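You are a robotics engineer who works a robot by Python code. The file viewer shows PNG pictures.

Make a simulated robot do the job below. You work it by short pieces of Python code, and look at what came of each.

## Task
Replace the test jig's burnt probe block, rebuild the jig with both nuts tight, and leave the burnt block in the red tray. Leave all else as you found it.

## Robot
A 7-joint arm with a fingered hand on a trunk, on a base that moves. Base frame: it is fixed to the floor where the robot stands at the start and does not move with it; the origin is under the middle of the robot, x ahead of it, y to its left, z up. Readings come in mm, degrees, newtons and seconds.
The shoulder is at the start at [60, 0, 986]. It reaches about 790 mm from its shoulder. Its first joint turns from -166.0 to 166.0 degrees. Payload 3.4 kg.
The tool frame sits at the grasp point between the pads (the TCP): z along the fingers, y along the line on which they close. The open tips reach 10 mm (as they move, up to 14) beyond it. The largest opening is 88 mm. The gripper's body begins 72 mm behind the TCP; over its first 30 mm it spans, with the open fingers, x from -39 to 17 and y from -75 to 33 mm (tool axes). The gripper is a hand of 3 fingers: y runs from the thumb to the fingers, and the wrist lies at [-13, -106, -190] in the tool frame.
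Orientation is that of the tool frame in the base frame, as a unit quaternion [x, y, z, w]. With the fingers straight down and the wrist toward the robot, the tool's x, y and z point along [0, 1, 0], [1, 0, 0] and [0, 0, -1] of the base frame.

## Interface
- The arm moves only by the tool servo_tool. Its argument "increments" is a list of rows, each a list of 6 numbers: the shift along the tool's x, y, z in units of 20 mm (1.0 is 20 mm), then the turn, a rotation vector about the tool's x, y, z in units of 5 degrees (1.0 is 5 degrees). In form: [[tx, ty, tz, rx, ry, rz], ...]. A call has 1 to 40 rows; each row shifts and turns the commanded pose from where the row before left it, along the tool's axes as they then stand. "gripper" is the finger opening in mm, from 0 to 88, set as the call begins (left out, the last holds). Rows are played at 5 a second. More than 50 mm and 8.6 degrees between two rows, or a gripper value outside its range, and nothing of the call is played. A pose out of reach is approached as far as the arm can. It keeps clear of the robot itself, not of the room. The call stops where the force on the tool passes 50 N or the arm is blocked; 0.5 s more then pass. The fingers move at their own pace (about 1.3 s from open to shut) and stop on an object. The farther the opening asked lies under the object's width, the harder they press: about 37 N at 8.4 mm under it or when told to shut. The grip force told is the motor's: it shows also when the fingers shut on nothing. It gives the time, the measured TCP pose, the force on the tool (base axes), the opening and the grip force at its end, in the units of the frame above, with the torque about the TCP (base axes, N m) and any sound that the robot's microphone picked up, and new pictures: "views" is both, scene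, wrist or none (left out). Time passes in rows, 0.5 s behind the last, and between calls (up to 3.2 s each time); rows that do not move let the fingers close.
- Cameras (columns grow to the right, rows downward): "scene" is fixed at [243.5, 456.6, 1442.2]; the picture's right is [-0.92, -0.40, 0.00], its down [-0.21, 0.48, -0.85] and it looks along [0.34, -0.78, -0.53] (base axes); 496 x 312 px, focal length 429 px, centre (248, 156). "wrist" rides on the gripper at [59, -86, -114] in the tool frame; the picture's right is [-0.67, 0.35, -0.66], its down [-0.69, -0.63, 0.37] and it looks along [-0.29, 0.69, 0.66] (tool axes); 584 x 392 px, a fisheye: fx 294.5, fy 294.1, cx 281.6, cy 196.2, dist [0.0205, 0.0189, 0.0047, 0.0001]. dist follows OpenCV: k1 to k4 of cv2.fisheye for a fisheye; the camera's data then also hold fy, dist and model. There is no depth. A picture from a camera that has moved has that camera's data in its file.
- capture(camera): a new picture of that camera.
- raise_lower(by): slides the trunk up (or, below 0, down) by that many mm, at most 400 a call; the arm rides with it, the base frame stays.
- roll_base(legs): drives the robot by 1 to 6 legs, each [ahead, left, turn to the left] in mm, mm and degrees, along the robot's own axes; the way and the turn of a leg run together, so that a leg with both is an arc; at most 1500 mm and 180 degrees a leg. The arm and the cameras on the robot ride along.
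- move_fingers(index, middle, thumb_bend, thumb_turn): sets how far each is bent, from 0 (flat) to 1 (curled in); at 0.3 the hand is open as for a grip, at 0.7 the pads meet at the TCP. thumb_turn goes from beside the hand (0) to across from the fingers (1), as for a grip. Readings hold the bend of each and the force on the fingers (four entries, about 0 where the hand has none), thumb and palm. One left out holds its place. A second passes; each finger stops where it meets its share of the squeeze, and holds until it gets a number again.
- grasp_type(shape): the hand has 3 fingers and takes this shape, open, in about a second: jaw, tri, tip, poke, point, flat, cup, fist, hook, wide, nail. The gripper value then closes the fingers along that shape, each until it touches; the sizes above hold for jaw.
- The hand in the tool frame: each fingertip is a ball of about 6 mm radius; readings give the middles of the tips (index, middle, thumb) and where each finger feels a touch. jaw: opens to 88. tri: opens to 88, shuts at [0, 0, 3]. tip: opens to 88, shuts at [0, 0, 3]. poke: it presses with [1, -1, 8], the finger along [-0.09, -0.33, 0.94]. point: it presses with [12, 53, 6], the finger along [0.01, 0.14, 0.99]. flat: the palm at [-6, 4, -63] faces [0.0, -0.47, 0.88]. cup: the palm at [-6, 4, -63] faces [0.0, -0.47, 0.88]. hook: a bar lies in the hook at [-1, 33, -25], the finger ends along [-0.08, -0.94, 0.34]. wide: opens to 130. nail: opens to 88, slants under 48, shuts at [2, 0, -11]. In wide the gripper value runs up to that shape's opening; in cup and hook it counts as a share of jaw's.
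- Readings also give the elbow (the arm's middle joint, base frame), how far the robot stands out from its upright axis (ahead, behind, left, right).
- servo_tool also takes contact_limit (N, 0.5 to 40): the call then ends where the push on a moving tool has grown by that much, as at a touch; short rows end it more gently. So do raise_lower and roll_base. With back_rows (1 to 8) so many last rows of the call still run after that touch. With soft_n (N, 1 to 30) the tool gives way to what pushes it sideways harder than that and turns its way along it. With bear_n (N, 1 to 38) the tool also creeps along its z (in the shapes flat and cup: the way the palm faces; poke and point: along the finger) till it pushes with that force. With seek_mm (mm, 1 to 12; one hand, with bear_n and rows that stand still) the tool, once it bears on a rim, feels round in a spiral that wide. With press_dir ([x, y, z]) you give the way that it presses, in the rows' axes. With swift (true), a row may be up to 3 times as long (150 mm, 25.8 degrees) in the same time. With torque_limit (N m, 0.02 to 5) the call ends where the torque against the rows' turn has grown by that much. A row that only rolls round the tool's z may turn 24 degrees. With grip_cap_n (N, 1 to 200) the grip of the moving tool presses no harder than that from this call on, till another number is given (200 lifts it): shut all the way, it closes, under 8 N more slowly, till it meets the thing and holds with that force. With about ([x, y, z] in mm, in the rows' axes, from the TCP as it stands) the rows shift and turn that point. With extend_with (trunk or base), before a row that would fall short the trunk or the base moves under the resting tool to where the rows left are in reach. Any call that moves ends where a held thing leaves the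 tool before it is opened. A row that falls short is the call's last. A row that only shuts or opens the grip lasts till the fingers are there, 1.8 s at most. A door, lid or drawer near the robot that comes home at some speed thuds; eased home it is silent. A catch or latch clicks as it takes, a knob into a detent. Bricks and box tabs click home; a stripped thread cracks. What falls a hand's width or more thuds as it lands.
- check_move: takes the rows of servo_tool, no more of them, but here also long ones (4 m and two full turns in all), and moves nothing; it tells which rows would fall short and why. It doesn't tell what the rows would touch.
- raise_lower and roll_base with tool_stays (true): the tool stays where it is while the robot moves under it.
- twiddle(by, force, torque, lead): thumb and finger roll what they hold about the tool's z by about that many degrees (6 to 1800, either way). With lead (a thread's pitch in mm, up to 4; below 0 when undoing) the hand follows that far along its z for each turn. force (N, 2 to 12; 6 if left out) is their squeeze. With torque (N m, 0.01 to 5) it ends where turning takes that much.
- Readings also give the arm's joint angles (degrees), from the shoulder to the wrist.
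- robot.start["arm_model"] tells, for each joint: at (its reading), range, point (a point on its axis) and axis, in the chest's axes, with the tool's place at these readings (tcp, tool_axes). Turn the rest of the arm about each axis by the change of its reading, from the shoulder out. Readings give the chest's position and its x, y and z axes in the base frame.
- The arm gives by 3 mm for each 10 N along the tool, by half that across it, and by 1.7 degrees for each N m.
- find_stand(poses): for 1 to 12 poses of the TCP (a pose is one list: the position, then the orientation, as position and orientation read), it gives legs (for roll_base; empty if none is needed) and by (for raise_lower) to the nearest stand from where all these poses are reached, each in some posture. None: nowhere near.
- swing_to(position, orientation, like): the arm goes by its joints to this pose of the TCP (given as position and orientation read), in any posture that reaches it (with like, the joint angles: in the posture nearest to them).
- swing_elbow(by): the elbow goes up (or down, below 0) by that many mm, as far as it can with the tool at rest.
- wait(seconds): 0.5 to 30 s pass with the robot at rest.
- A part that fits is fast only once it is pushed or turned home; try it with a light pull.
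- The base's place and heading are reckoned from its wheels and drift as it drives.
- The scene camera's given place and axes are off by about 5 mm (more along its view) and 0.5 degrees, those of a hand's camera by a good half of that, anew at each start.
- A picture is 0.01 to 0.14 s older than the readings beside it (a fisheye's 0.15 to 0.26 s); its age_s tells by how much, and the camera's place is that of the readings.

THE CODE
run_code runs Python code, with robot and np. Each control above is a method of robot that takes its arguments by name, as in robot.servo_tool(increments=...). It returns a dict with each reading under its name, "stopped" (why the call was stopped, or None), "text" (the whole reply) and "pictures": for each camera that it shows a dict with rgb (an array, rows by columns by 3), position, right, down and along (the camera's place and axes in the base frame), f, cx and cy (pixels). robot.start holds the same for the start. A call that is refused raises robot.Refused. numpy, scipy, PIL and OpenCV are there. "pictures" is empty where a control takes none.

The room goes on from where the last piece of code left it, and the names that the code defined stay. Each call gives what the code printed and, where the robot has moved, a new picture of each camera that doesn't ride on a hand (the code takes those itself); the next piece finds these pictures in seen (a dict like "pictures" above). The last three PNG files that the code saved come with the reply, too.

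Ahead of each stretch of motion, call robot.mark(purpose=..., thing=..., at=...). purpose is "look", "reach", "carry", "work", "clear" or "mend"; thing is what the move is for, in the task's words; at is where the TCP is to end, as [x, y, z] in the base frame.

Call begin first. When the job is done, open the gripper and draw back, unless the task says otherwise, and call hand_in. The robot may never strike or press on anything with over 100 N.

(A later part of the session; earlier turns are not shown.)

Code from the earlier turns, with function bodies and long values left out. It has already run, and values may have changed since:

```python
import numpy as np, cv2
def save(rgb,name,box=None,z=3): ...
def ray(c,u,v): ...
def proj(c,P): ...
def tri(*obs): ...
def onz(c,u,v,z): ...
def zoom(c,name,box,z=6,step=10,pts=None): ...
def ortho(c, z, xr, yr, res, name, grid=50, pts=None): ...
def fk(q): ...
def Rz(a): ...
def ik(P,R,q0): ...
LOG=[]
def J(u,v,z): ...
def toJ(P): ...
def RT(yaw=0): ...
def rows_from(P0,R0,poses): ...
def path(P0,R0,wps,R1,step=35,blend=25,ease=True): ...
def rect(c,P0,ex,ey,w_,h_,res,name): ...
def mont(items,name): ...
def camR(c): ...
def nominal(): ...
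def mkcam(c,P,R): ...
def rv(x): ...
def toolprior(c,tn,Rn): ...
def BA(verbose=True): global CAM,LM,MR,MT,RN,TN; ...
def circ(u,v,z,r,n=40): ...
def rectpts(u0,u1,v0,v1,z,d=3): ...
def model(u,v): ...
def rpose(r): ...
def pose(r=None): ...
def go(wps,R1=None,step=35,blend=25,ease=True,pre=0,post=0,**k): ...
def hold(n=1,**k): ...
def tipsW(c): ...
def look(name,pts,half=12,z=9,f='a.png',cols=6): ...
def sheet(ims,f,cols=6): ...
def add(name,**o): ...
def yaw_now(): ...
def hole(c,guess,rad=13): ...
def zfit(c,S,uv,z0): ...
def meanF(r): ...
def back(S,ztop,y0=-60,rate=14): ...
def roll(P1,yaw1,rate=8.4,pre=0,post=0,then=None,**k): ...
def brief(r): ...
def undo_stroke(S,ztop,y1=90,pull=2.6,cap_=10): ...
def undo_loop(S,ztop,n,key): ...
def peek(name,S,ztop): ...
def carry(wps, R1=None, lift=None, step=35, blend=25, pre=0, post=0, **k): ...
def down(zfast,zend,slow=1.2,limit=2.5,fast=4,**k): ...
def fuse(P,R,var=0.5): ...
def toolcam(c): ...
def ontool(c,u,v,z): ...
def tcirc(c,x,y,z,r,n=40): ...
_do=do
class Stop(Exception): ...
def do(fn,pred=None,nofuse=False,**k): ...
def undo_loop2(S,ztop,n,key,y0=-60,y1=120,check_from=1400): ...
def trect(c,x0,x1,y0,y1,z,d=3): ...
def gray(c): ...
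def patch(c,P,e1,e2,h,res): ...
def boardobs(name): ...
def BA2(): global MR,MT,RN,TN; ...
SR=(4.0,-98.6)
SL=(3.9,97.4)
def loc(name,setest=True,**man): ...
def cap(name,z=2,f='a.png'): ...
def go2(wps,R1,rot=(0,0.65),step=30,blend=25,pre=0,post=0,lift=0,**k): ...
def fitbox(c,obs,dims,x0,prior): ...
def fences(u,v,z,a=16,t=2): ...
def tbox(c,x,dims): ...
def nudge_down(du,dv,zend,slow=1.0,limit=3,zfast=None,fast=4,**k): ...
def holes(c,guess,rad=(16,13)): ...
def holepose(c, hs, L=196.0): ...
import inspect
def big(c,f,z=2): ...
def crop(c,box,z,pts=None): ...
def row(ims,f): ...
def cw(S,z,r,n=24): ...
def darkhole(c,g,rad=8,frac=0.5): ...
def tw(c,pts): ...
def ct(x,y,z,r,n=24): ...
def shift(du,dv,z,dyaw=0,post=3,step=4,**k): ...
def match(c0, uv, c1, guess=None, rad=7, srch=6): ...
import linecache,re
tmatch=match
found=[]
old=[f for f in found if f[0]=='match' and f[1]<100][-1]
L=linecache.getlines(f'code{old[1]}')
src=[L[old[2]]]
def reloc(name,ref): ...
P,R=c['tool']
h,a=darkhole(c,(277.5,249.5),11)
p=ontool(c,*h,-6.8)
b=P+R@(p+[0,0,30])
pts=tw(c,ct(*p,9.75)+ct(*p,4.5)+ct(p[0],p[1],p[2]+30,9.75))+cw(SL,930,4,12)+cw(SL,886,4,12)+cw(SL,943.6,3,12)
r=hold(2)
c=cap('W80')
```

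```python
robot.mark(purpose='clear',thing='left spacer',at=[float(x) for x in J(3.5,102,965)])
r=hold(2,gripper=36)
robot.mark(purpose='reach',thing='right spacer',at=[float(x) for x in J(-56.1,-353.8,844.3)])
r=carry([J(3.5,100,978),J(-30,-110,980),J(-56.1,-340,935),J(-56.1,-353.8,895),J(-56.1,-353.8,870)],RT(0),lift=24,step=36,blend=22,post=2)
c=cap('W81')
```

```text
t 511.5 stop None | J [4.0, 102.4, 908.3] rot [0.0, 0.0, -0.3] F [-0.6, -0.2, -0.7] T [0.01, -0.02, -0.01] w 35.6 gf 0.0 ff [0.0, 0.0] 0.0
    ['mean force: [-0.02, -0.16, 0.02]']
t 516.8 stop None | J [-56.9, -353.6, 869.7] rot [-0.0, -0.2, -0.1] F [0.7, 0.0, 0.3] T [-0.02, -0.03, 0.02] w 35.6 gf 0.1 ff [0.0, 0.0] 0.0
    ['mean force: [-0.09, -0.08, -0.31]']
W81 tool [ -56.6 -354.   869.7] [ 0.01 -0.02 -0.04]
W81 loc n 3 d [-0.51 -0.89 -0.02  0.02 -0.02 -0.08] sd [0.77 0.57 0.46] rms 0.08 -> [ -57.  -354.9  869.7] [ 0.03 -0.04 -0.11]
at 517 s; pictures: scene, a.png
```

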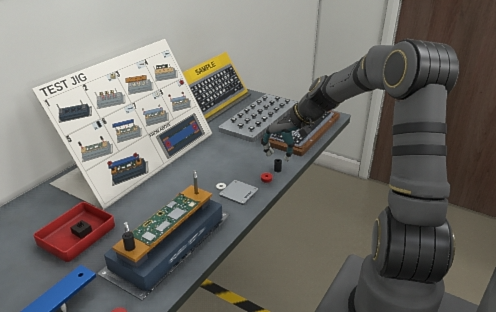

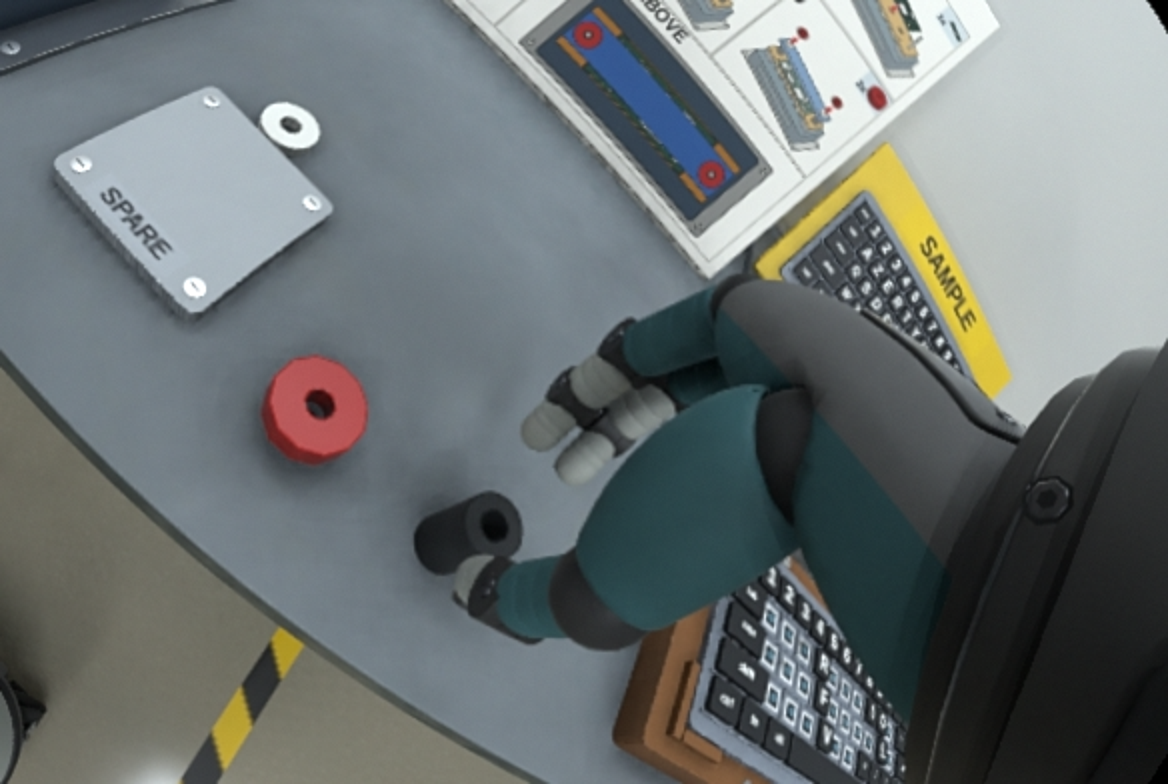

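```python
c=CAM['W81']
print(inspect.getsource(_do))
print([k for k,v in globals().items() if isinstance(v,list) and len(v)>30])
h,a=darkhole(c,(246.5,262),11); p=onz(c,*h,850.3); P,R=c['tool']; print(h,a,toJ(p),R.T@(p-P))
row([crop(c,(90,35,175,115),7,[LM[k] for k in ['sA','sD']]+cw((23.4,-216.7),825.3,12)+cw((23.4,-216.7),825.3,4.5)),crop(c,(25,65,110,160),6,[LM[k] for k in ['sB','sC']])],'a.png')
```

```text
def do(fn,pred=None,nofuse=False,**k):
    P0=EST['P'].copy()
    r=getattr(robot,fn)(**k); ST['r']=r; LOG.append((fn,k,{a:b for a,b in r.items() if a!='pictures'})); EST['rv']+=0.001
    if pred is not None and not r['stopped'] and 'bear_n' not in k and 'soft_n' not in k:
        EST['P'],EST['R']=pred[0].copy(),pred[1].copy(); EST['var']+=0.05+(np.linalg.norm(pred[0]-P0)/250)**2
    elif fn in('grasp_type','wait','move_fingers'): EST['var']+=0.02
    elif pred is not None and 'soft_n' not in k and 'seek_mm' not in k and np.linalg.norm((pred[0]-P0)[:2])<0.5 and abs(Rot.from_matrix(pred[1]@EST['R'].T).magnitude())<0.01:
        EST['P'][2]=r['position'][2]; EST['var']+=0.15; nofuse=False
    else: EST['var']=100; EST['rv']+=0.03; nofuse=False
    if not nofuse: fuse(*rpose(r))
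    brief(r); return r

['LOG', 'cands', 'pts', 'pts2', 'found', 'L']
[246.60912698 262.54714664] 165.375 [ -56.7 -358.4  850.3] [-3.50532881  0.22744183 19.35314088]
at 517 s; pictures: t.png, a.png
```

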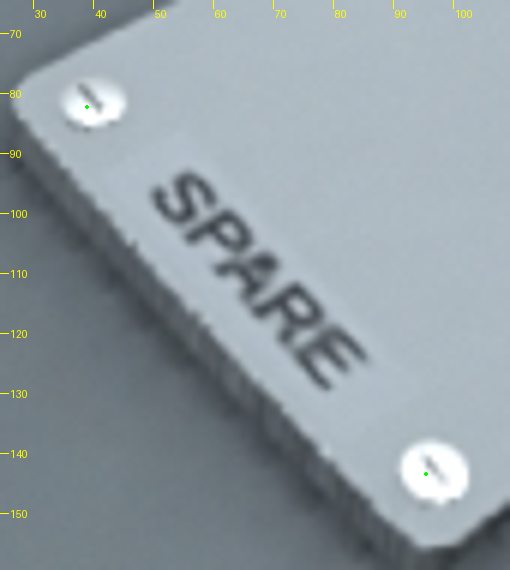

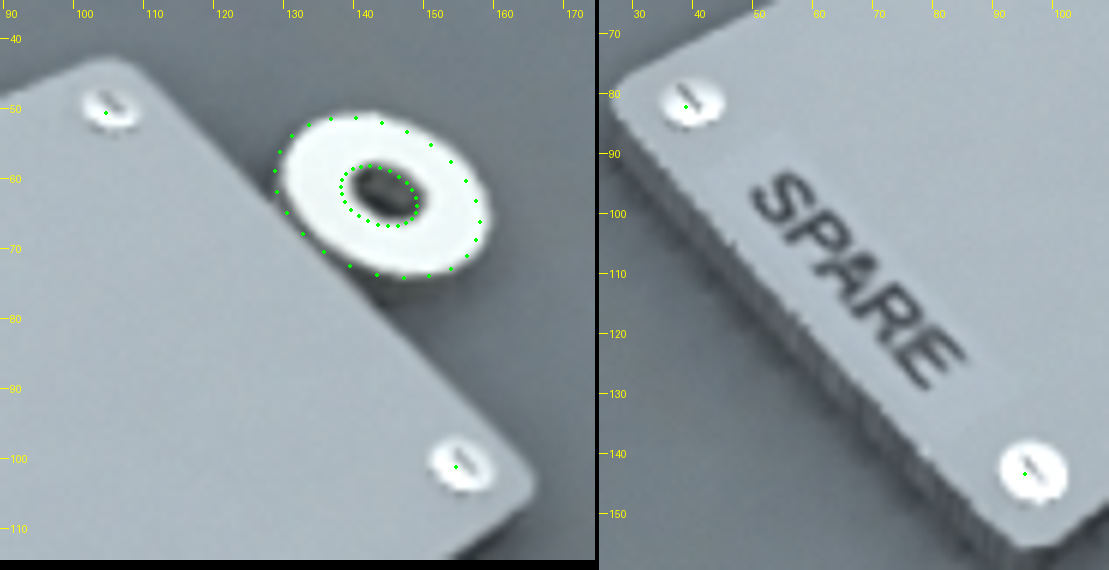

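```python
for i,(fn,k,r) in enumerate(LOG):
    if r.get('shape')=='nail' or (fn=='grasp_type'):
        kk={a:(b if a!='increments' else len(b)) for a,b in k.items()}
        print(i,fn,kk,'t',r['t'],'J',toJ(r['position']),'w',r['grip_width'],'gf',r['grasp_force'],'F',r.get('mean force',r['wrist_force']),'\n   tips',r.get('fingertips'),'touch',r.get('touch'),'bend',r.get('bend'),'ff',r.get('finger forces'),r['stopped'])
print([ (n,toJ(CAM[n]['tool'][0]).tolist()) for n in CAM if n[0]=='W' and 20<=int(re.sub(r'\D','',n))<=38])
```

```text
0 grasp_type {'shape': 'tip'} t 2.5 J [-255.5 -366.9 1069.2] w 85.9 gf 0.1 F [0.4, -0.6, 0.8] 
   tips [[-0.3, 47.3, 3.1], [-7.9, -2.3, -37.7], [-0.4, -50.0, 0.5]] touch None bend [0.31, 0.91, 0.3, 0.97] ff [0.1, 0.0, 0.1, 0.0, 0.0, 0.1] None
22 grasp_type {'shape': 'nail'} t 212.8 J [  7.4 -97.8 962.1] w 82.9 gf 0.0 F [-0.4, 0.2, 0.3] 
   tips [[-0.2, 48.8, 1.7], [-6.4, -3.5, -39.9], [0.8, -49.3, 1.2]] touch None bend [0.3, 0.93, 0.33, 0.98] ff [0.0, 0.0, 0.0, 0.0, 0.0, 0.0] None
23 servo_tool {'increments': 7, 'gripper': 34} t 215.9 J [  4.5 -97.9 944.5] w 33.3 gf 0.0 F [0.3, 0.1, 0.4] 
   tips [[1.1, 21.5, -11.4], [-6.2, -3.1, -39.5], [0.6, -23.0, -11.6]] touch None bend [0.64, 0.93, 0.44, 1.0] ff [0.1, 0.1, 0.0, 0.1, 0.0, 0.0] None
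24 servo_tool {'increments': 4, 'gripper': 31} t 217.1 J [  3.8 -99.4 925.4] w 31.5 gf 0.0 F [0.0, -0.1, 0.3] 
   tips [[1.1, 21.5, -11.4], [-6.2, -3.1, -39.5], [0.6, -21.9, -12.3]] touch None bend [0.65, 0.93, 0.47, 1.0] ff [0.0, 0.0, 0.0, 0.0, 0.0, 0.0] None
25 servo_tool {'increments': 8, 'contact_limit': 2.5} t 218.9 J [  3.5 -99.3 920.3] w 31.0 gf 0.0 F [0.1, 0.1, 2.1] 
   tips [[0.5, 21.2, -11.0], [-6.2, -3.1, -39.5], [0.6, -21.9, -12.3]] touch [[4.0, 19.5, -3.5], None, None] bend [0.66, 0.93, 0.47, 1.0] ff [1.8, 0.0, 0.0, 0.0, 0.0, 0.0] stopped in row 6: the force on the tool changed by as much as was asked; the commanded pose now lies on the row's line, as far along as the tool got
26 servo_tool {'increments': 1, 'gripper': 0, 'grip_cap_n': 5, 'bear_n': 3} t 220.5 J [  3.4 -99.  920. ] w 20.0 gf 5.5 F [3.3, 0.3, 3.9] 
   tips [[2.0, 15.6, -11.5], [-6.3, -3.7, -45.5], [2.2, -16.1, -12.1]] touch [[2.5, 12.8, -7.6], None, [0.7, -12.2, -9.5]] bend [0.71, 0.98, 0.5, 1.0] ff [7.6, 0.0, 0.0, 0.0, 4.6, 0.0] None
27 servo_tool {'increments': 7} t 222.4 J [   5.  -100.6  946.5] w 19.1 gf 3.0 F [-0.3, 0.0, 0.0] 
   tips [[1.8, 14.1, -10.1], [-7.1, -3.2, -45.7], [1.1, -17.4, -11.6]] touch [[3.3, 10.6, -5.0], None, [2.2, -13.4, -5.1]] bend [0.72, 0.97, 0.5, 1.0] ff [2.2, 0.0, 0.0, 0.0, 2.2, 0.0] None
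28 wait {'seconds': 1.0} t 223.4 J [   5.2 -100.8  946.4] w 19.1 gf 3.1 F [0.13, -0.37, -0.14] 
   tips [[1.8, 14.1, -10.1], [-7.1, -3.2, -45.7], [1.1, -17.4, -11.6]] touch [[2.8, 10.7, -5.0], None, [2.0, -13.2, -6.1]] bend [0.72, 0.97, 0.5, 1.0] ff [2.2, 0.0, 0.1, 0.1, 2.2, 0.0] None
29 servo_tool {'increments': 16} t 225.2 J [  -5.9 -152.6  953.1] w 9.0 gf 0.1 F [0.6, 0.4, 0.1] 
   tips [[4.2, 9.0, -9.7], [-7.3, -4.0, -40.4], [2.2, -12.0, -11.3]] touch None bend [0.74, 0.93, 0.5, 1.0] ff [0.0, 0.0, 0.1, 0.0, 0.1, 0.1] stopped in row 7: the held thing left the tool; the commanded pose is now the measured one
30 grasp_type {'shape': 'tip'} t 226.2 J [  -5.7 -151.8  954.4] w 77.4 gf 0.1 F [0.3, 0.5, -0.5] 
   tips [[-0.1, 47.5, 2.6], [-7.0, -2.9, -39.6], [0.0, -47.5, 2.2]] touch None bend [0.33, 0.93, 0.34, 0.98] ff [0.1, 0.0, 0.0, 0.0, 0.0, 0.0] None
66 grasp_type {'shape': 'jaw'} t 355.5 J [  4.8   0.7 964.1] w 84.4 gf 0.1 F [-0.7, -0.1, -0.5] 
   tips [[5.0, 49.3, 1.7], [-9.9, 42.5, 3.6], [0.4, -50.0, 1.2]] touch None bend [0.3, 0.36, 0.33, 0.98] ff [0.1, 0.0, 0.0, 0.0, 0.0, 0.0] None
Traceback (most recent call last):
  File "code110", line 5, in <module>
    print([ (n,toJ(CAM[n]['tool'][0]).tolist()) for n in CAM if n[0]=='W' and 20<=int(re.sub(r'\D','',n))<=38])
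                                                                                  ~~~^^^^^^^^^^^^^^^^^^^^
ValueError: invalid literal for int() with base 10: ''
at 517 s; pictures: none, as the robot has not moved
```

```python
for i,(fn,k,r) in enumerate(LOG):
    if 56<=i<=67:
        kk={a:(b if a!='increments' else len(b)) for a,b in k.items()}
        print(i,fn,kk,'t',r['t'],'J',toJ(r['position']),'w',r['grip_width'],'gf',r['grasp_force'],'F',r.get('mean force',r['wrist_force']),'\n   tips',r.get('fingertips'),'touch',r.get('touch'),'bend',r.get('bend'),'ff',r.get('finger forces'),r['stopped'])
print([ (n,toJ(CAM[n]['tool'][0]).tolist()) for n in CAM if 'tool' in CAM[n] and n[0]=='W'][15:45])
```

```text
56 servo_tool {'increments': 14, 'gripper': 40} t 339.8 J [  4.   96.6 950.4] w 40.8 gf 0.0 F [-0.3, 0.3, -0.9] 
   tips [[-0.4, 25.6, 3.2], [-6.5, -2.7, -40.1], [-0.4, -27.5, 3.3]] touch None bend [0.51, 0.93, 0.52, 1.0] ff [0.0, 0.0, 0.0, 0.0, 0.1, 0.1] None
57 servo_tool {'increments': 3, 'gripper': 29} t 341.0 J [  2.9  97.8 937. ] w 31.2 gf 0.0 F [-0.2, 0.3, 0.8] 
   tips [[0.6, 19.2, 2.6], [-6.8, -2.5, -39.6], [0.2, -20.7, 2.0]] touch None bend [0.57, 0.93, 0.56, 1.0] ff [0.0, 0.0, 0.0, 0.0, 0.0, 0.0] None
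58 servo_tool {'increments': 9, 'contact_limit': 3} t 342.5 J [  3.2  97.7 932.9] w 29.4 gf 0.1 F [0.0, 0.9, 1.2] 
   tips [[0.6, 19.2, 2.6], [-6.8, -2.5, -39.6], [0.2, -20.7, 2.0]] touch [[0.4, 19.6, 8.8], None, None] bend [0.57, 0.93, 0.56, 1.0] ff [1.4, 0.0, 0.1, 0.1, 0.2, 0.0] stopped in row 5: the force on the tool changed by as much as was asked; the commanded pose now lies on the row's line, as far along as the tool got
59 servo_tool {'increments': 6, 'gripper': 0, 'grip_cap_n': 6} t 343.9 J [  4.4  95.9 934.1] w 24.6 gf 5.8 F [0.59, 0.4, 3.12] 
   tips [[-0.5, 17.8, 3.8], [-7.0, -2.9, -45.1], [0.7, -19.7, 2.4]] touch [[-2.8, 18.3, 9.1], None, [-4.4, -20.8, 9.2]] bend [0.58, 0.97, 0.58, 1.0] ff [7.0, 0.0, 0.1, 0.1, 5.7, 0.1] None
60 servo_tool {'increments': 4, 'gripper': 28} t 344.9 J [  4.6  95.6 934. ] w 29.0 gf 0.0 F [-0.34, -0.14, 1.29] 
   tips [[-0.8, 19.4, 2.6], [-6.2, -2.1, -40.3], [0.7, -19.7, 2.4]] touch [None, None, [-0.2, -20.5, 8.4]] bend [0.56, 0.94, 0.57, 1.0] ff [0.1, 0.0, 0.1, 0.0, 0.7, 0.0] None
61 servo_tool {'increments': 7, 'gripper': 0, 'grip_cap_n': 6} t 346.4 J [  5.7  95.  935.2] w 20.3 gf 5.1 F [-0.36, 0.11, 1.71] 
   tips [[0.2, 14.9, 3.1], [-6.8, -2.7, -47.4], [-0.1, -16.7, 1.7]] touch [[0.5, 11.2, 5.2], None, [0.7, -11.8, 4.9]] bend [0.62, 0.99, 0.61, 1.0] ff [3.5, 0.0, 0.0, 0.0, 3.8, 0.0] None
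62 servo_tool {'increments': 7, 'gripper': 23.5} t 348.4 J [  3.7  97.1 934.7] w 20.3 gf 0.0 F [-0.48, -0.88, 6.03] 
   tips [[0.6, 16.9, 3.3], [-6.8, -2.7, -47.4], [0.7, -17.0, 2.6]] touch [[3.4, 16.7, 10.7], None, [2.1, -18.1, 8.7]] bend [0.6, 0.99, 0.61, 1.0] ff [3.0, 0.1, 0.0, 0.0, 4.1, 0.1] None
63 servo_tool {'increments': 4, 'gripper': 0, 'grip_cap_n': 6, 'bear_n': 4} t 349.5 J [  3.8  96.8 934.3] w 21.5 gf 5.0 F [-0.58, -0.78, 4.64] 
   tips [[0.2, 14.9, 3.3], [-7.2, -3.3, -46.3], [-0.2, -15.2, 1.5]] touch [[1.4, 11.8, 4.2], None, [1.5, -11.3, 4.6]] bend [0.62, 0.98, 0.61, 1.0] ff [3.6, 0.1, 0.0, 0.1, 4.7, 0.0] None
64 servo_tool {'increments': 8} t 351.4 J [  3.4  96.7 943.4] w 5.8 gf 0.2 F [-0.55, 0.99, -0.44] 
   tips [[1.4, 9.6, 4.8], [-6.9, -3.0, -39.9], [0.2, -9.7, 2.7]] touch [None, None, [1.0, -5.0, 3.0]] bend [0.65, 0.93, 0.67, 1.0] ff [0.0, 0.1, 0.0, 0.1, 1.0, 0.1] stopped in row 8: the held thing left the tool; the commanded pose is now the measured one
65 servo_tool {'increments': 10, 'gripper': 40, 'grip_cap_n': 200} t 354.6 J [  4.9   0.6 964.1] w 39.5 gf 0.1 F [0.0, -1.1, 0.3] 
   tips [[0.4, 25.3, 3.3], [-6.9, -3.0, -39.9], [-0.2, -27.3, 3.6]] touch None bend [0.51, 0.93, 0.52, 1.0] ff [0.1, 0.1, 0.0, 0.0, 0.0, 0.0] None
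66 grasp_type {'shape': 'jaw'} t 355.5 J [  4.8   0.7 964.1] w 84.4 gf 0.1 F [-0.7, -0.1, -0.5] 
   tips [[5.0, 49.3, 1.7], [-9.9, 42.5, 3.6], [0.4, -50.0, 1.2]] touch None bend [0.3, 0.36, 0.33, 0.98] ff [0.1, 0.0, 0.0, 0.0, 0.0, 0.0] None
67 servo_tool {'increments': 4, 'gripper': 56} t 357.0 J [  5.    3.5 945.8] w 56.7 gf 0.2 F [-0.1, -0.2, -0.3] 
   tips [[4.9, 33.7, 3.4], [-8.8, 34.1, 2.8], [0.0, -34.7, 2.8]] touch None bend [0.45, 0.44, 0.44, 0.99] ff [0.1, 0.0, 0.0, 0.0, 0.1, 0.0] None
[('W14', [-56.4, -299.8, 848.5]), ('W15', [-56.0, -299.8, 834.3]), ('W16', [6.3, -99.3, 962.3]), ('W17', [4.6, -99.2, 943.8]), ('W18', [4.0, -100.2, 920.8]), ('W19', [3.5, -99.1, 920.2]), ('W20', [4.7, -100.5, 946.4]), ('W21', [4.5, -99.9, 947.0]), ('W22', [-5.8, -152.4, 953.9]), ('W23', [5.5, 98.0, 965.0]), ('W24', [4.2, 97.2, 942.9]), ('W25', [3.7, 96.7, 943.6]), ('W26', [4.0, 97.4, 945.8]), ('W27', [2.9, 97.7, 950.5]), ('W28', [-50.2, 190.0, 832.4]), ('W29', [3.9, 97.6, 950.4]), ('W30', [3.8, 97.2, 933.2]), ('W31', [4.3, 96.9, 933.0]), ('W32', [4.4, 96.7, 934.2]), ('W33', [4.7, 96.4, 935.0]), ('W34', [4.2, 96.8, 934.6]), ('W36', [5.1, 3.0, 945.1]), ('W37', [4.8, 2.1, 922.8]), ('W38', [4.7, 1.0, 953.0]), ('W39', [55.5, 276.4, 868.2]), ('W40', [55.7, 276.1, 853.7]), ('W41', [55.9, 275.5, 852.5]), ('W42', [4.2, 99.3, 939.4]), ('W43', [3.8, 99.3, 910.1]), ('W44', [4.2, 99.1, 972.1])]
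at 517 s; pictures: none, as the robot has not moved
```

```python
row([crop(CAM[n],(225,195,315,295),6) for n in ['W18','W19']],'a.png')
row([crop(CAM[n],(225,195,315,295),6) for n in ['W20','W21']],'b.png')
row([crop(CAM[n],(215,195,305,295),6) for n in ['W33','W34']],'c.png')
```

```text
at 517 s; pictures: b.png, t.png, c.png
```

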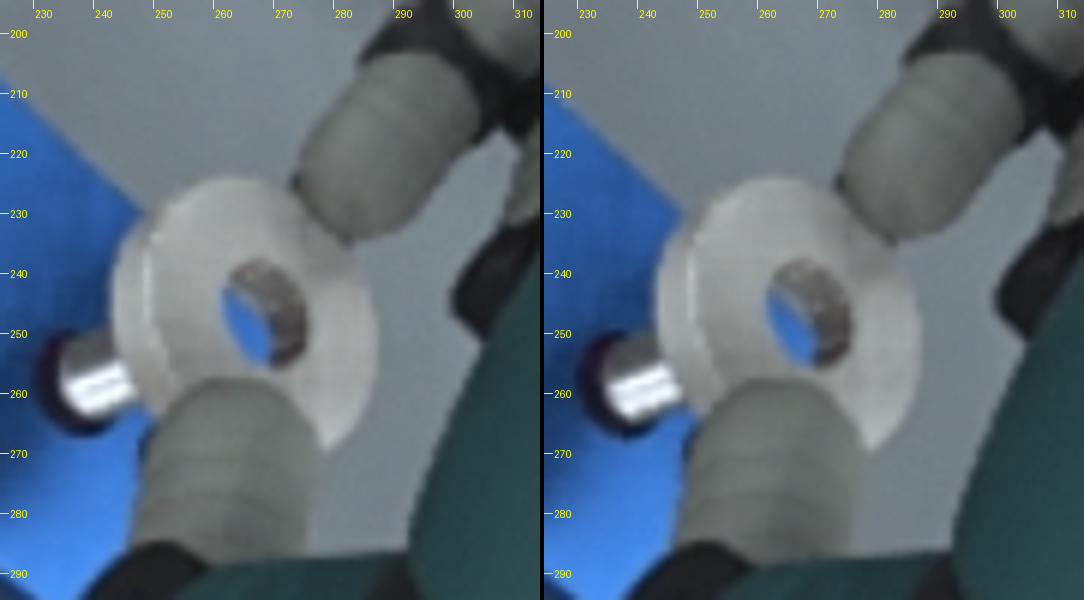

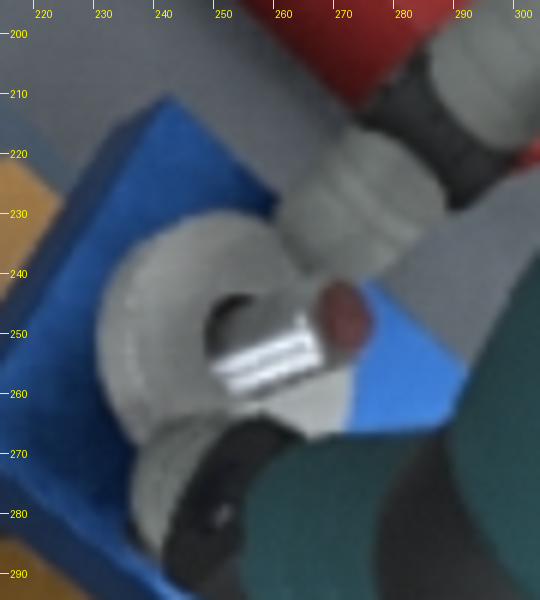

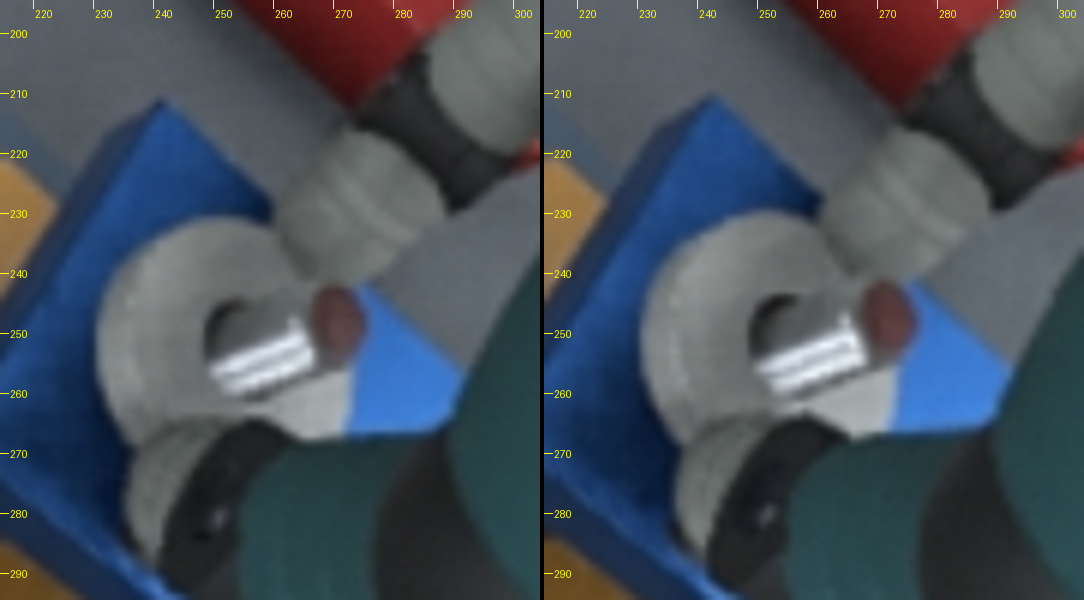

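```python
c=loc('W81',sA=(105.4,49.9),sD=(155.4,100.7),sB=(40.0,81.3),sC=(96.8,143.0))
h,a=darkhole(c,(246.5,262),11); p=onz(c,*h,850.3); P,R=c['tool']; d=R.T@(p-P); print(toJ(p),d)
w=onz(c,144.2,61.8,825.3); print('washer',toJ(w))
P0,R0=pose(); P1=P0+R0@np.array([d[0]+3.0,d[1],0]); P1[2]=844.3
r=go([P1],R1=R0,step=9)
r=hold(5,gripper=5,grip_cap_n=10)
c=cap('W82',f='b.png'); z82=toJ(c['tool'][0])[2]
assert 13<r['grip_width']<22
robot.mark(purpose='carry',thing='right spacer, onto the right stud',at=[float(x) for x in J(3.7,-95.0,910)])
r=carry([J(-52,-335,925),J(-12,-160,990),J(3.7,-95.0,990),J(3.7,-95.0,972)],RT(0),lift=16,step=32,blend=22,post=3)
c=cap('W83')
```

```text
W81 loc n 7 d [-1.2  -0.65 -0.26 -0.03 -0.05 -0.09] sd [0.2  0.22 0.38] rms 0.15 -> [ -57.7 -354.8  869.4] [-0.02 -0.07 -0.12]
[ -57.6 -358.1  850.3] [-3.34620543  0.08848825 19.11061568]
washer [  23.3 -216.4  825.3]
t 518.2 stop None | J [-57.0, -352.5, 844.2] rot [-0.0, -0.2, -0.1] F [0.4, -0.6, 0.1] T [0.0, 0.0, -0.02] w 35.6 gf 0.1 ff [0.0, 0.0] 0.0
t 520.2 stop None | J [-57.0, -352.5, 844.2] rot [-0.0, -0.2, -0.1] F [0.0, 0.3, 0.7] T [-0.02, 0.02, 0.0] w 14.4 gf 6.8 ff [2.7, 2.6] 5.3
    ['mean force: [0.1, -0.18, -0.15]', 'touch: [[2.8, 5.8, 2.9], [-7.7, 7.9, 2.7], [-1.2, -9.6, 1.9]]']
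W82 tool [ -57.2 -353.8  844. ] [-0.01 -0.11 -0.11]
t 524.6 stop None | J [3.6, -94.8, 972.6] rot [0.3, 0.2, 0.3] F [-0.5, -1.0, -0.3] T [-0.01, -0.02, 0.02] w 13.8 gf 7.0 ff [1.1, 4.3] 4.9
    ['mean force: [0.02, -0.11, -0.34]', 'touch: [[1.5, 6.1, 3.6], [-8.7, 7.6, 2.5], [-0.5, -9.0, 1.8]]']
W83 tool [  3.3 -94.9 973. ] [0.08 0.03 0.07]
W83 loc n 15 d [ 0.26  1.17 -0.71  0.13  0.03  0.07] sd [0.32 0.38 0.43] rms 0.07 -> [  3.3 -93.7 972.3] [0.21 0.06 0.15]
at 525 s; pictures: scene, b.png, a.png
```

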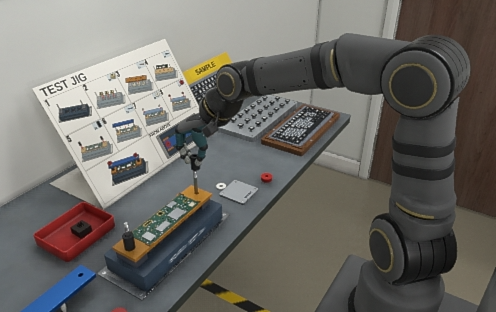

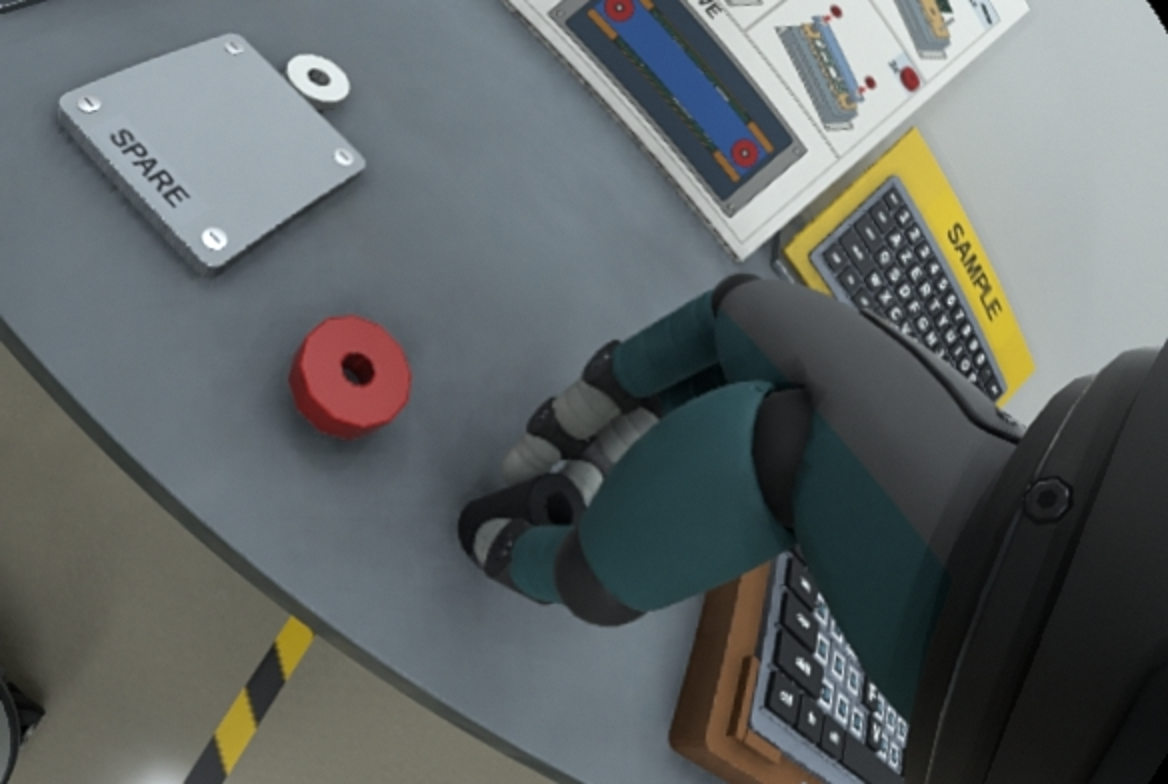

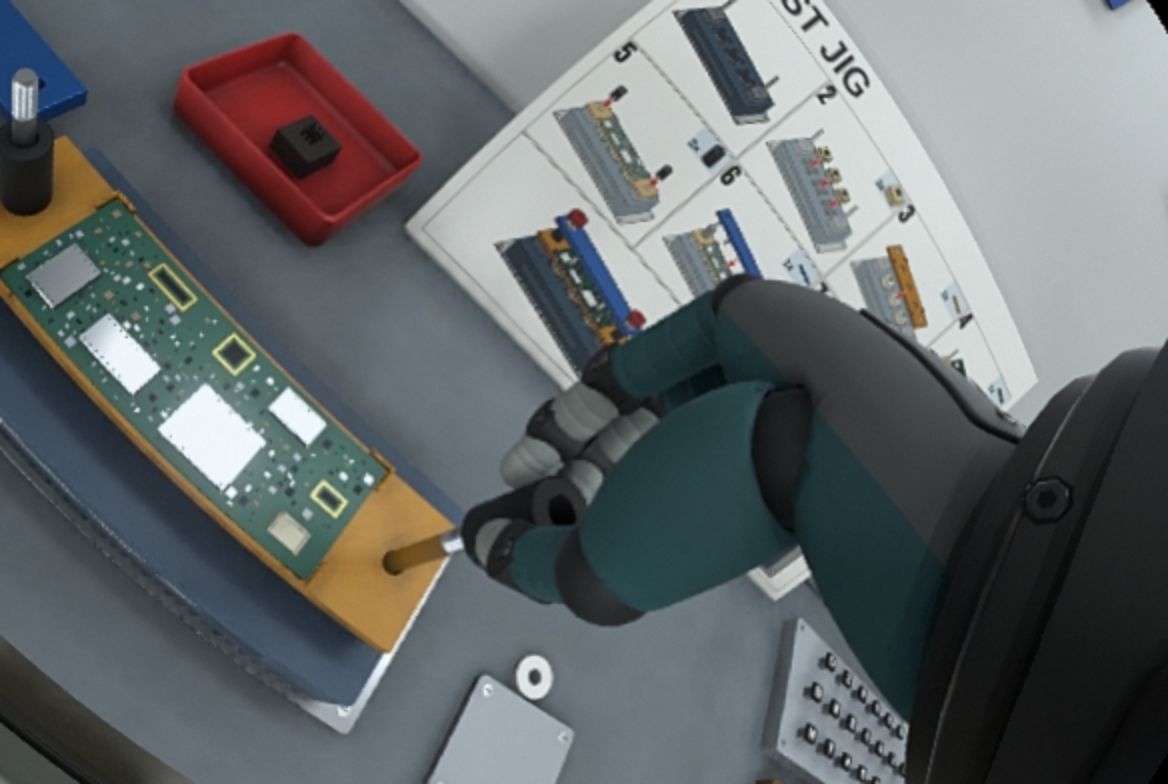

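```python
def spacer(name,S,zt,g=(280,255)):
    c=CAM[name]; P,R=c['tool']; h,a=darkhole(c,g,10); p=ontool(c,*h,zt); b=P+R@(p+[0,0,30]); print('spacer',h,a,p,'bottom',toJ(b))
    pts=tw(c,ct(*p,9.75)+ct(*p,4.5)+ct(p[0],p[1],p[2]+30,9.75))+cw(S,930,4,12)+cw(S,886,4,12)+cw(S,943.6,3,12)
    crop(c,(180,220,300,300),9,pts).save('a.png'); return p
spacer('W83',SR,-6.4)
crop(CAM['W83'],(180,220,300,300),9).save('b.png')
```

```text
spacer [280.36541382 255.34026196] 164.625 [-6.4  0.4 -6.4] bottom [   3.7 -100.   948.7]
at 525 s; pictures: a.png, t.png, b.png
```

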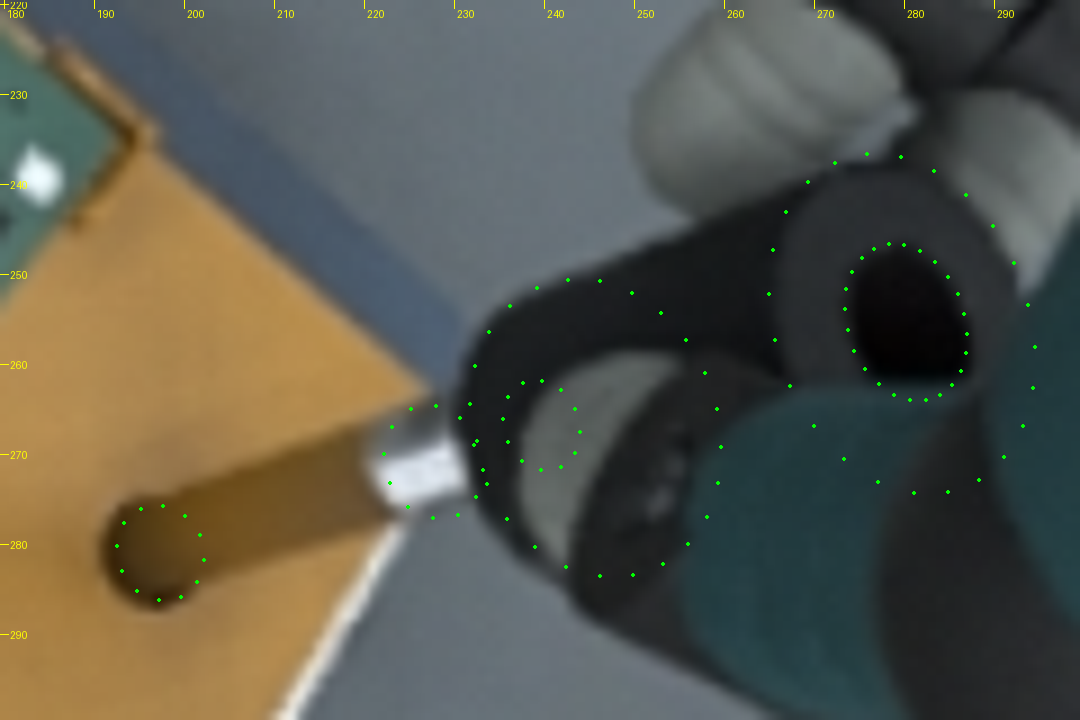

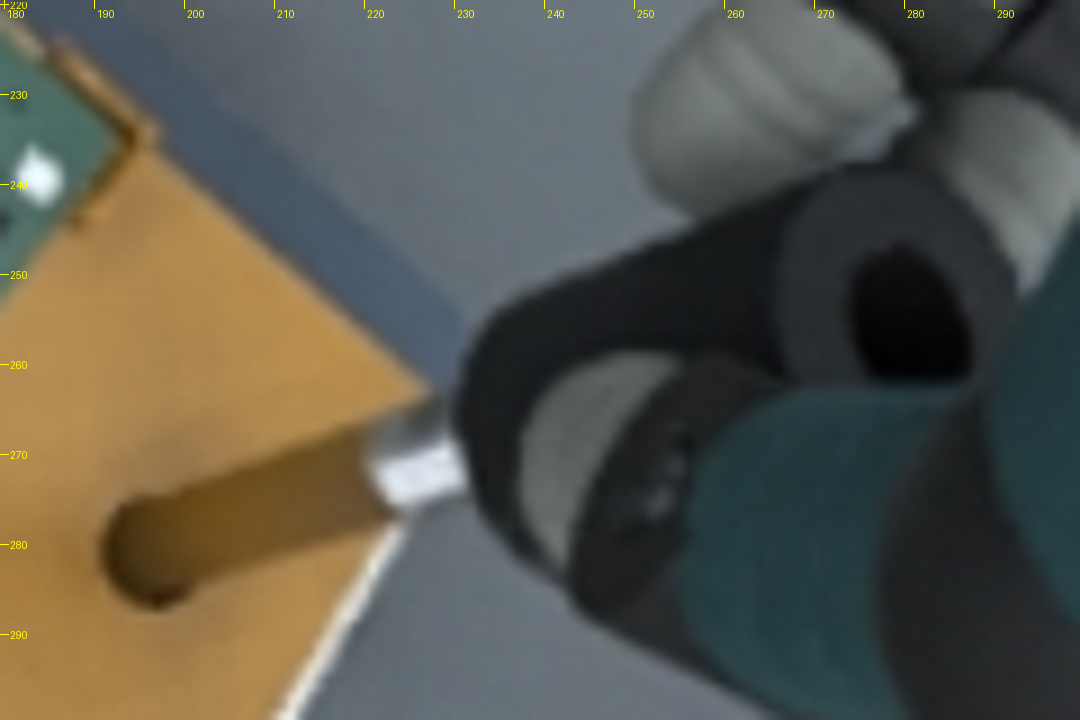

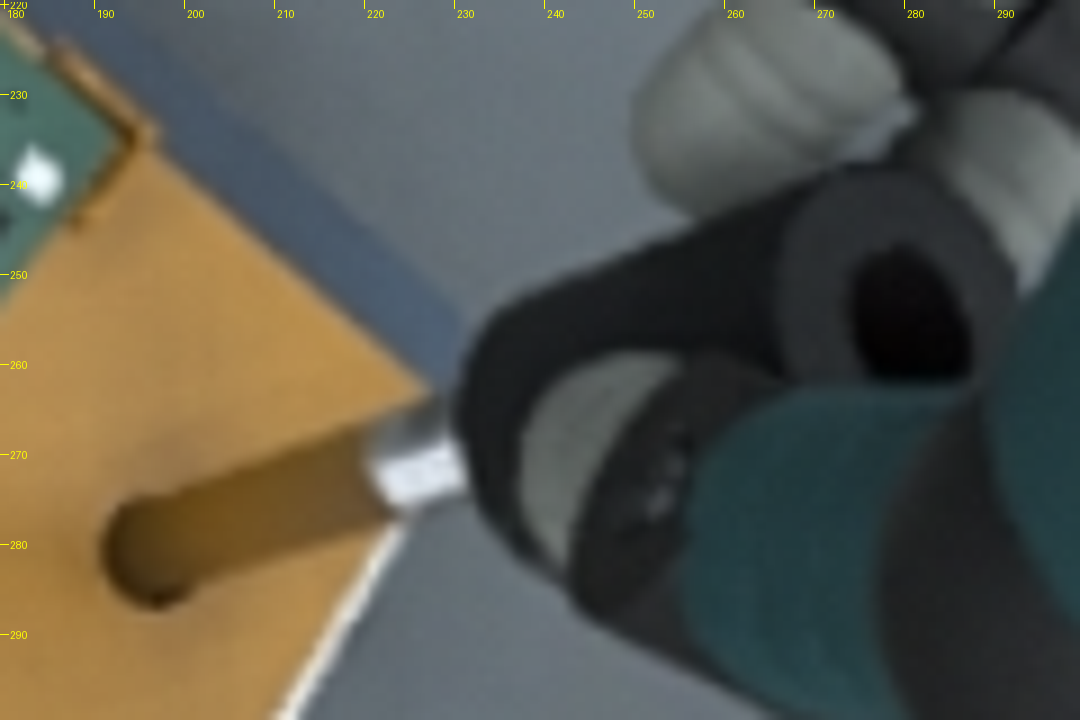

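```python
r=nudge_down(0.5,1.7,960,slow=1.3,limit=3)
if not r['stopped']:
    r=down(913,909.0,slow=1.2,limit=4,fast=4.5)
r=hold(2)
c=cap('W84')
```

```text
t 527.2 stop None | J [4.5, -94.6, 960.1] rot [0.3, 0.2, 0.3] F [-0.4, -0.1, 0.3] T [0.01, 0.02, 0.04] w 13.8 gf 6.6 ff [1.3, 4.4] 4.9
    ['touch: [[1.7, 6.1, 3.2], [-8.0, 7.7, 2.4], [-1.9, -10.2, 1.7]]']
t 528.6 stop stopped in row 5: the force on the tool changed by as much as was asked; the commanded pose now lies on the row's line, as far along as the tool got | J [4.7, -93.3, 949.7] rot [0.3, 0.2, 0.3] F [0.0, -0.9, 0.2] T [-0.03, 0.0, 0.04] w 14.2 gf 8.9 ff [1.8, 6.6] 6.7
    ['touch: [[1.6, 6.2, 3.5], [-7.8, 7.7, 2.8], [-0.8, -9.3, 2.1]]', "stopped in row 5: the force on the tool changed by as much as was asked; the commanded pose now lies on the row's line, as far along as the tool got"]
t 529.1 stop None | J [4.8, -93.3, 950.1] rot [0.3, 0.2, 0.3] F [-0.2, -1.0, 0.2] T [0.02, -0.02, -0.01] w 13.8 gf 7.2 ff [2.0, 5.1] 5.1
    ['mean force: [0.59, 0.27, -0.29]', 'touch: [[0.9, 5.6, 3.0], [-7.5, 8.5, 2.2], [-1.5, -9.6, 2.0]]']
W84 tool [  4.4 -93.3 950. ] [0.25 0.12 0.21]
W84 loc n 15 d [ 0.37 -0.05  0.12  0.04 -0.01  0.01] sd [0.32 0.31 0.4 ] rms 0.04 -> [  4.8 -93.3 950.2] [0.29 0.11 0.22]
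at 529 s; pictures: scene, a.png
```

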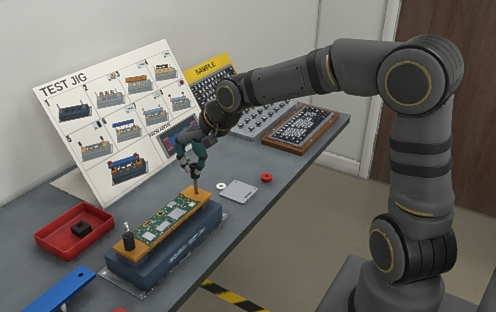

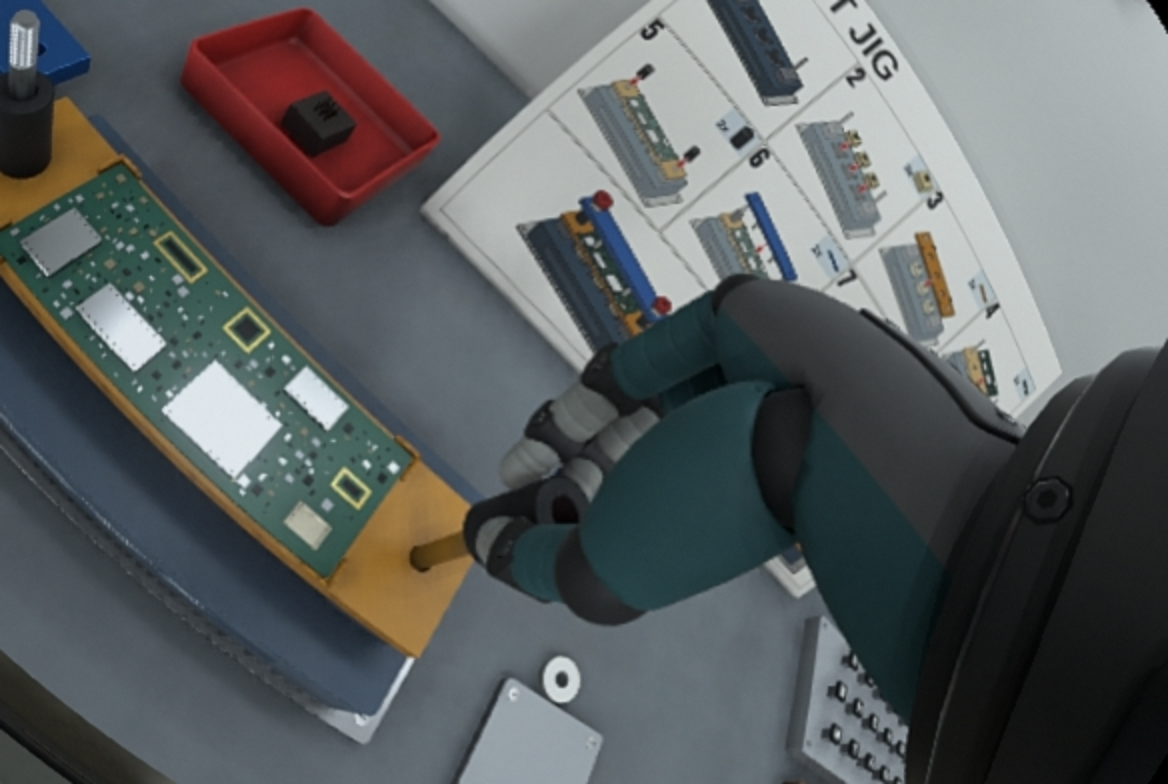

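```python
r=nudge_down(-0.3,0,909.2,slow=1.2,limit=6,zfast=913,fast=4)
r=hold(2)
c=cap('W85')
```

```text
t 532.8 stop None | J [5.3, -93.3, 911.4] rot [0.4, 0.1, 0.3] F [2.0, 3.0, 0.6] T [-0.06, -0.04, -0.02] w 14.0 gf 9.9 ff [2.7, 6.7] 6.7
    ['touch: [[0.7, 7.1, 2.7], [-8.4, 8.2, 3.1], [-1.5, -8.9, 1.9]]']
t 533.3 stop None | J [5.1, -93.3, 911.4] rot [0.4, 0.1, 0.3] F [1.9, 1.5, 1.0] T [-0.02, -0.01, 0.02] w 12.0 gf 9.6 ff [3.9, 7.3] 7.7
    ['mean force: [1.8, 1.98, 0.93]', 'touch: [[1.0, 6.5, 2.6], [-8.1, 8.7, 3.3], [-1.0, -8.2, 2.4]]']
W85 tool [  4.7 -93.3 910.4] [0.32 0.09 0.25]
W85 loc n 14 d [-0.27  0.09 -0.35  0.    0.02  0.01] sd [0.35 0.29 0.39] rms 0.04 -> [  4.4 -93.2 910.1] [0.32 0.11 0.27]
at 533 s; pictures: scene, a.png
```

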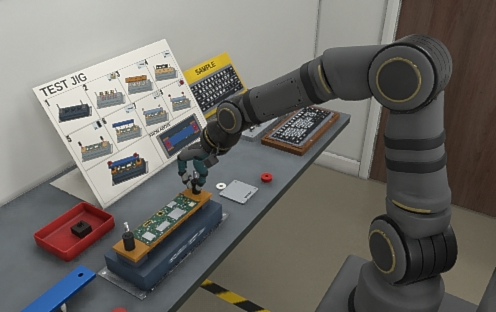

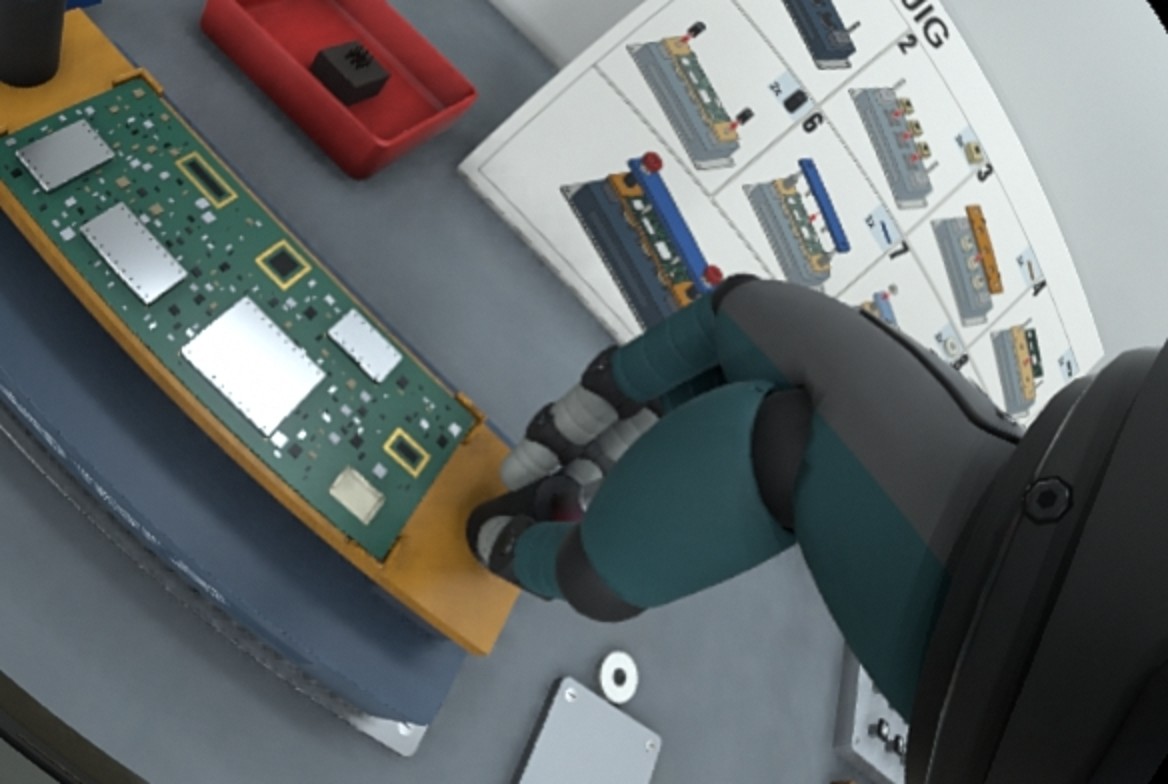

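```python
robot.mark(purpose='clear',thing='right spacer',at=[float(x) for x in J(4.4,-93.2,965)])
r=hold(2,gripper=56)
robot.mark(purpose='reach',thing='blue bar',at=[float(x) for x in J(55.9,275.5,852.5)])
r=carry([J(4.4,-92,978),J(35,110,980),J(55.9,262,945),J(55.9,275.5,905),J(55.9,275.5,868)],RT(0),lift=24,step=36,blend=22,post=2)
c=cap('W86'); big(CAM['W41'],'b.png'); big(CAM['W38'],'c.png')
```

```text
t 535.1 stop None | J [4.8, -93.8, 910.9] rot [0.3, 0.1, 0.3] F [-0.3, -0.4, 0.7] T [0.01, -0.02, 0.0] w 53.3 gf 0.1 ff [0.1, 0.1] 0.1
    ['mean force: [0.5, 0.61, 0.14]']
t 540.6 stop None | J [55.4, 275.5, 865.9] rot [-0.1, 0.2, -0.3] F [-0.2, -0.1, 0.5] T [0.02, 0.0, -0.01] w 53.3 gf 0.1 ff [0.0, 0.0] 0.0
    ['mean force: [0.1, -0.04, -0.26]']
W86 tool [ 55.9 275.6 866. ] [-0.04  0.04 -0.06]
at 541 s; pictures: scene, a.png, b.png, c.png
```

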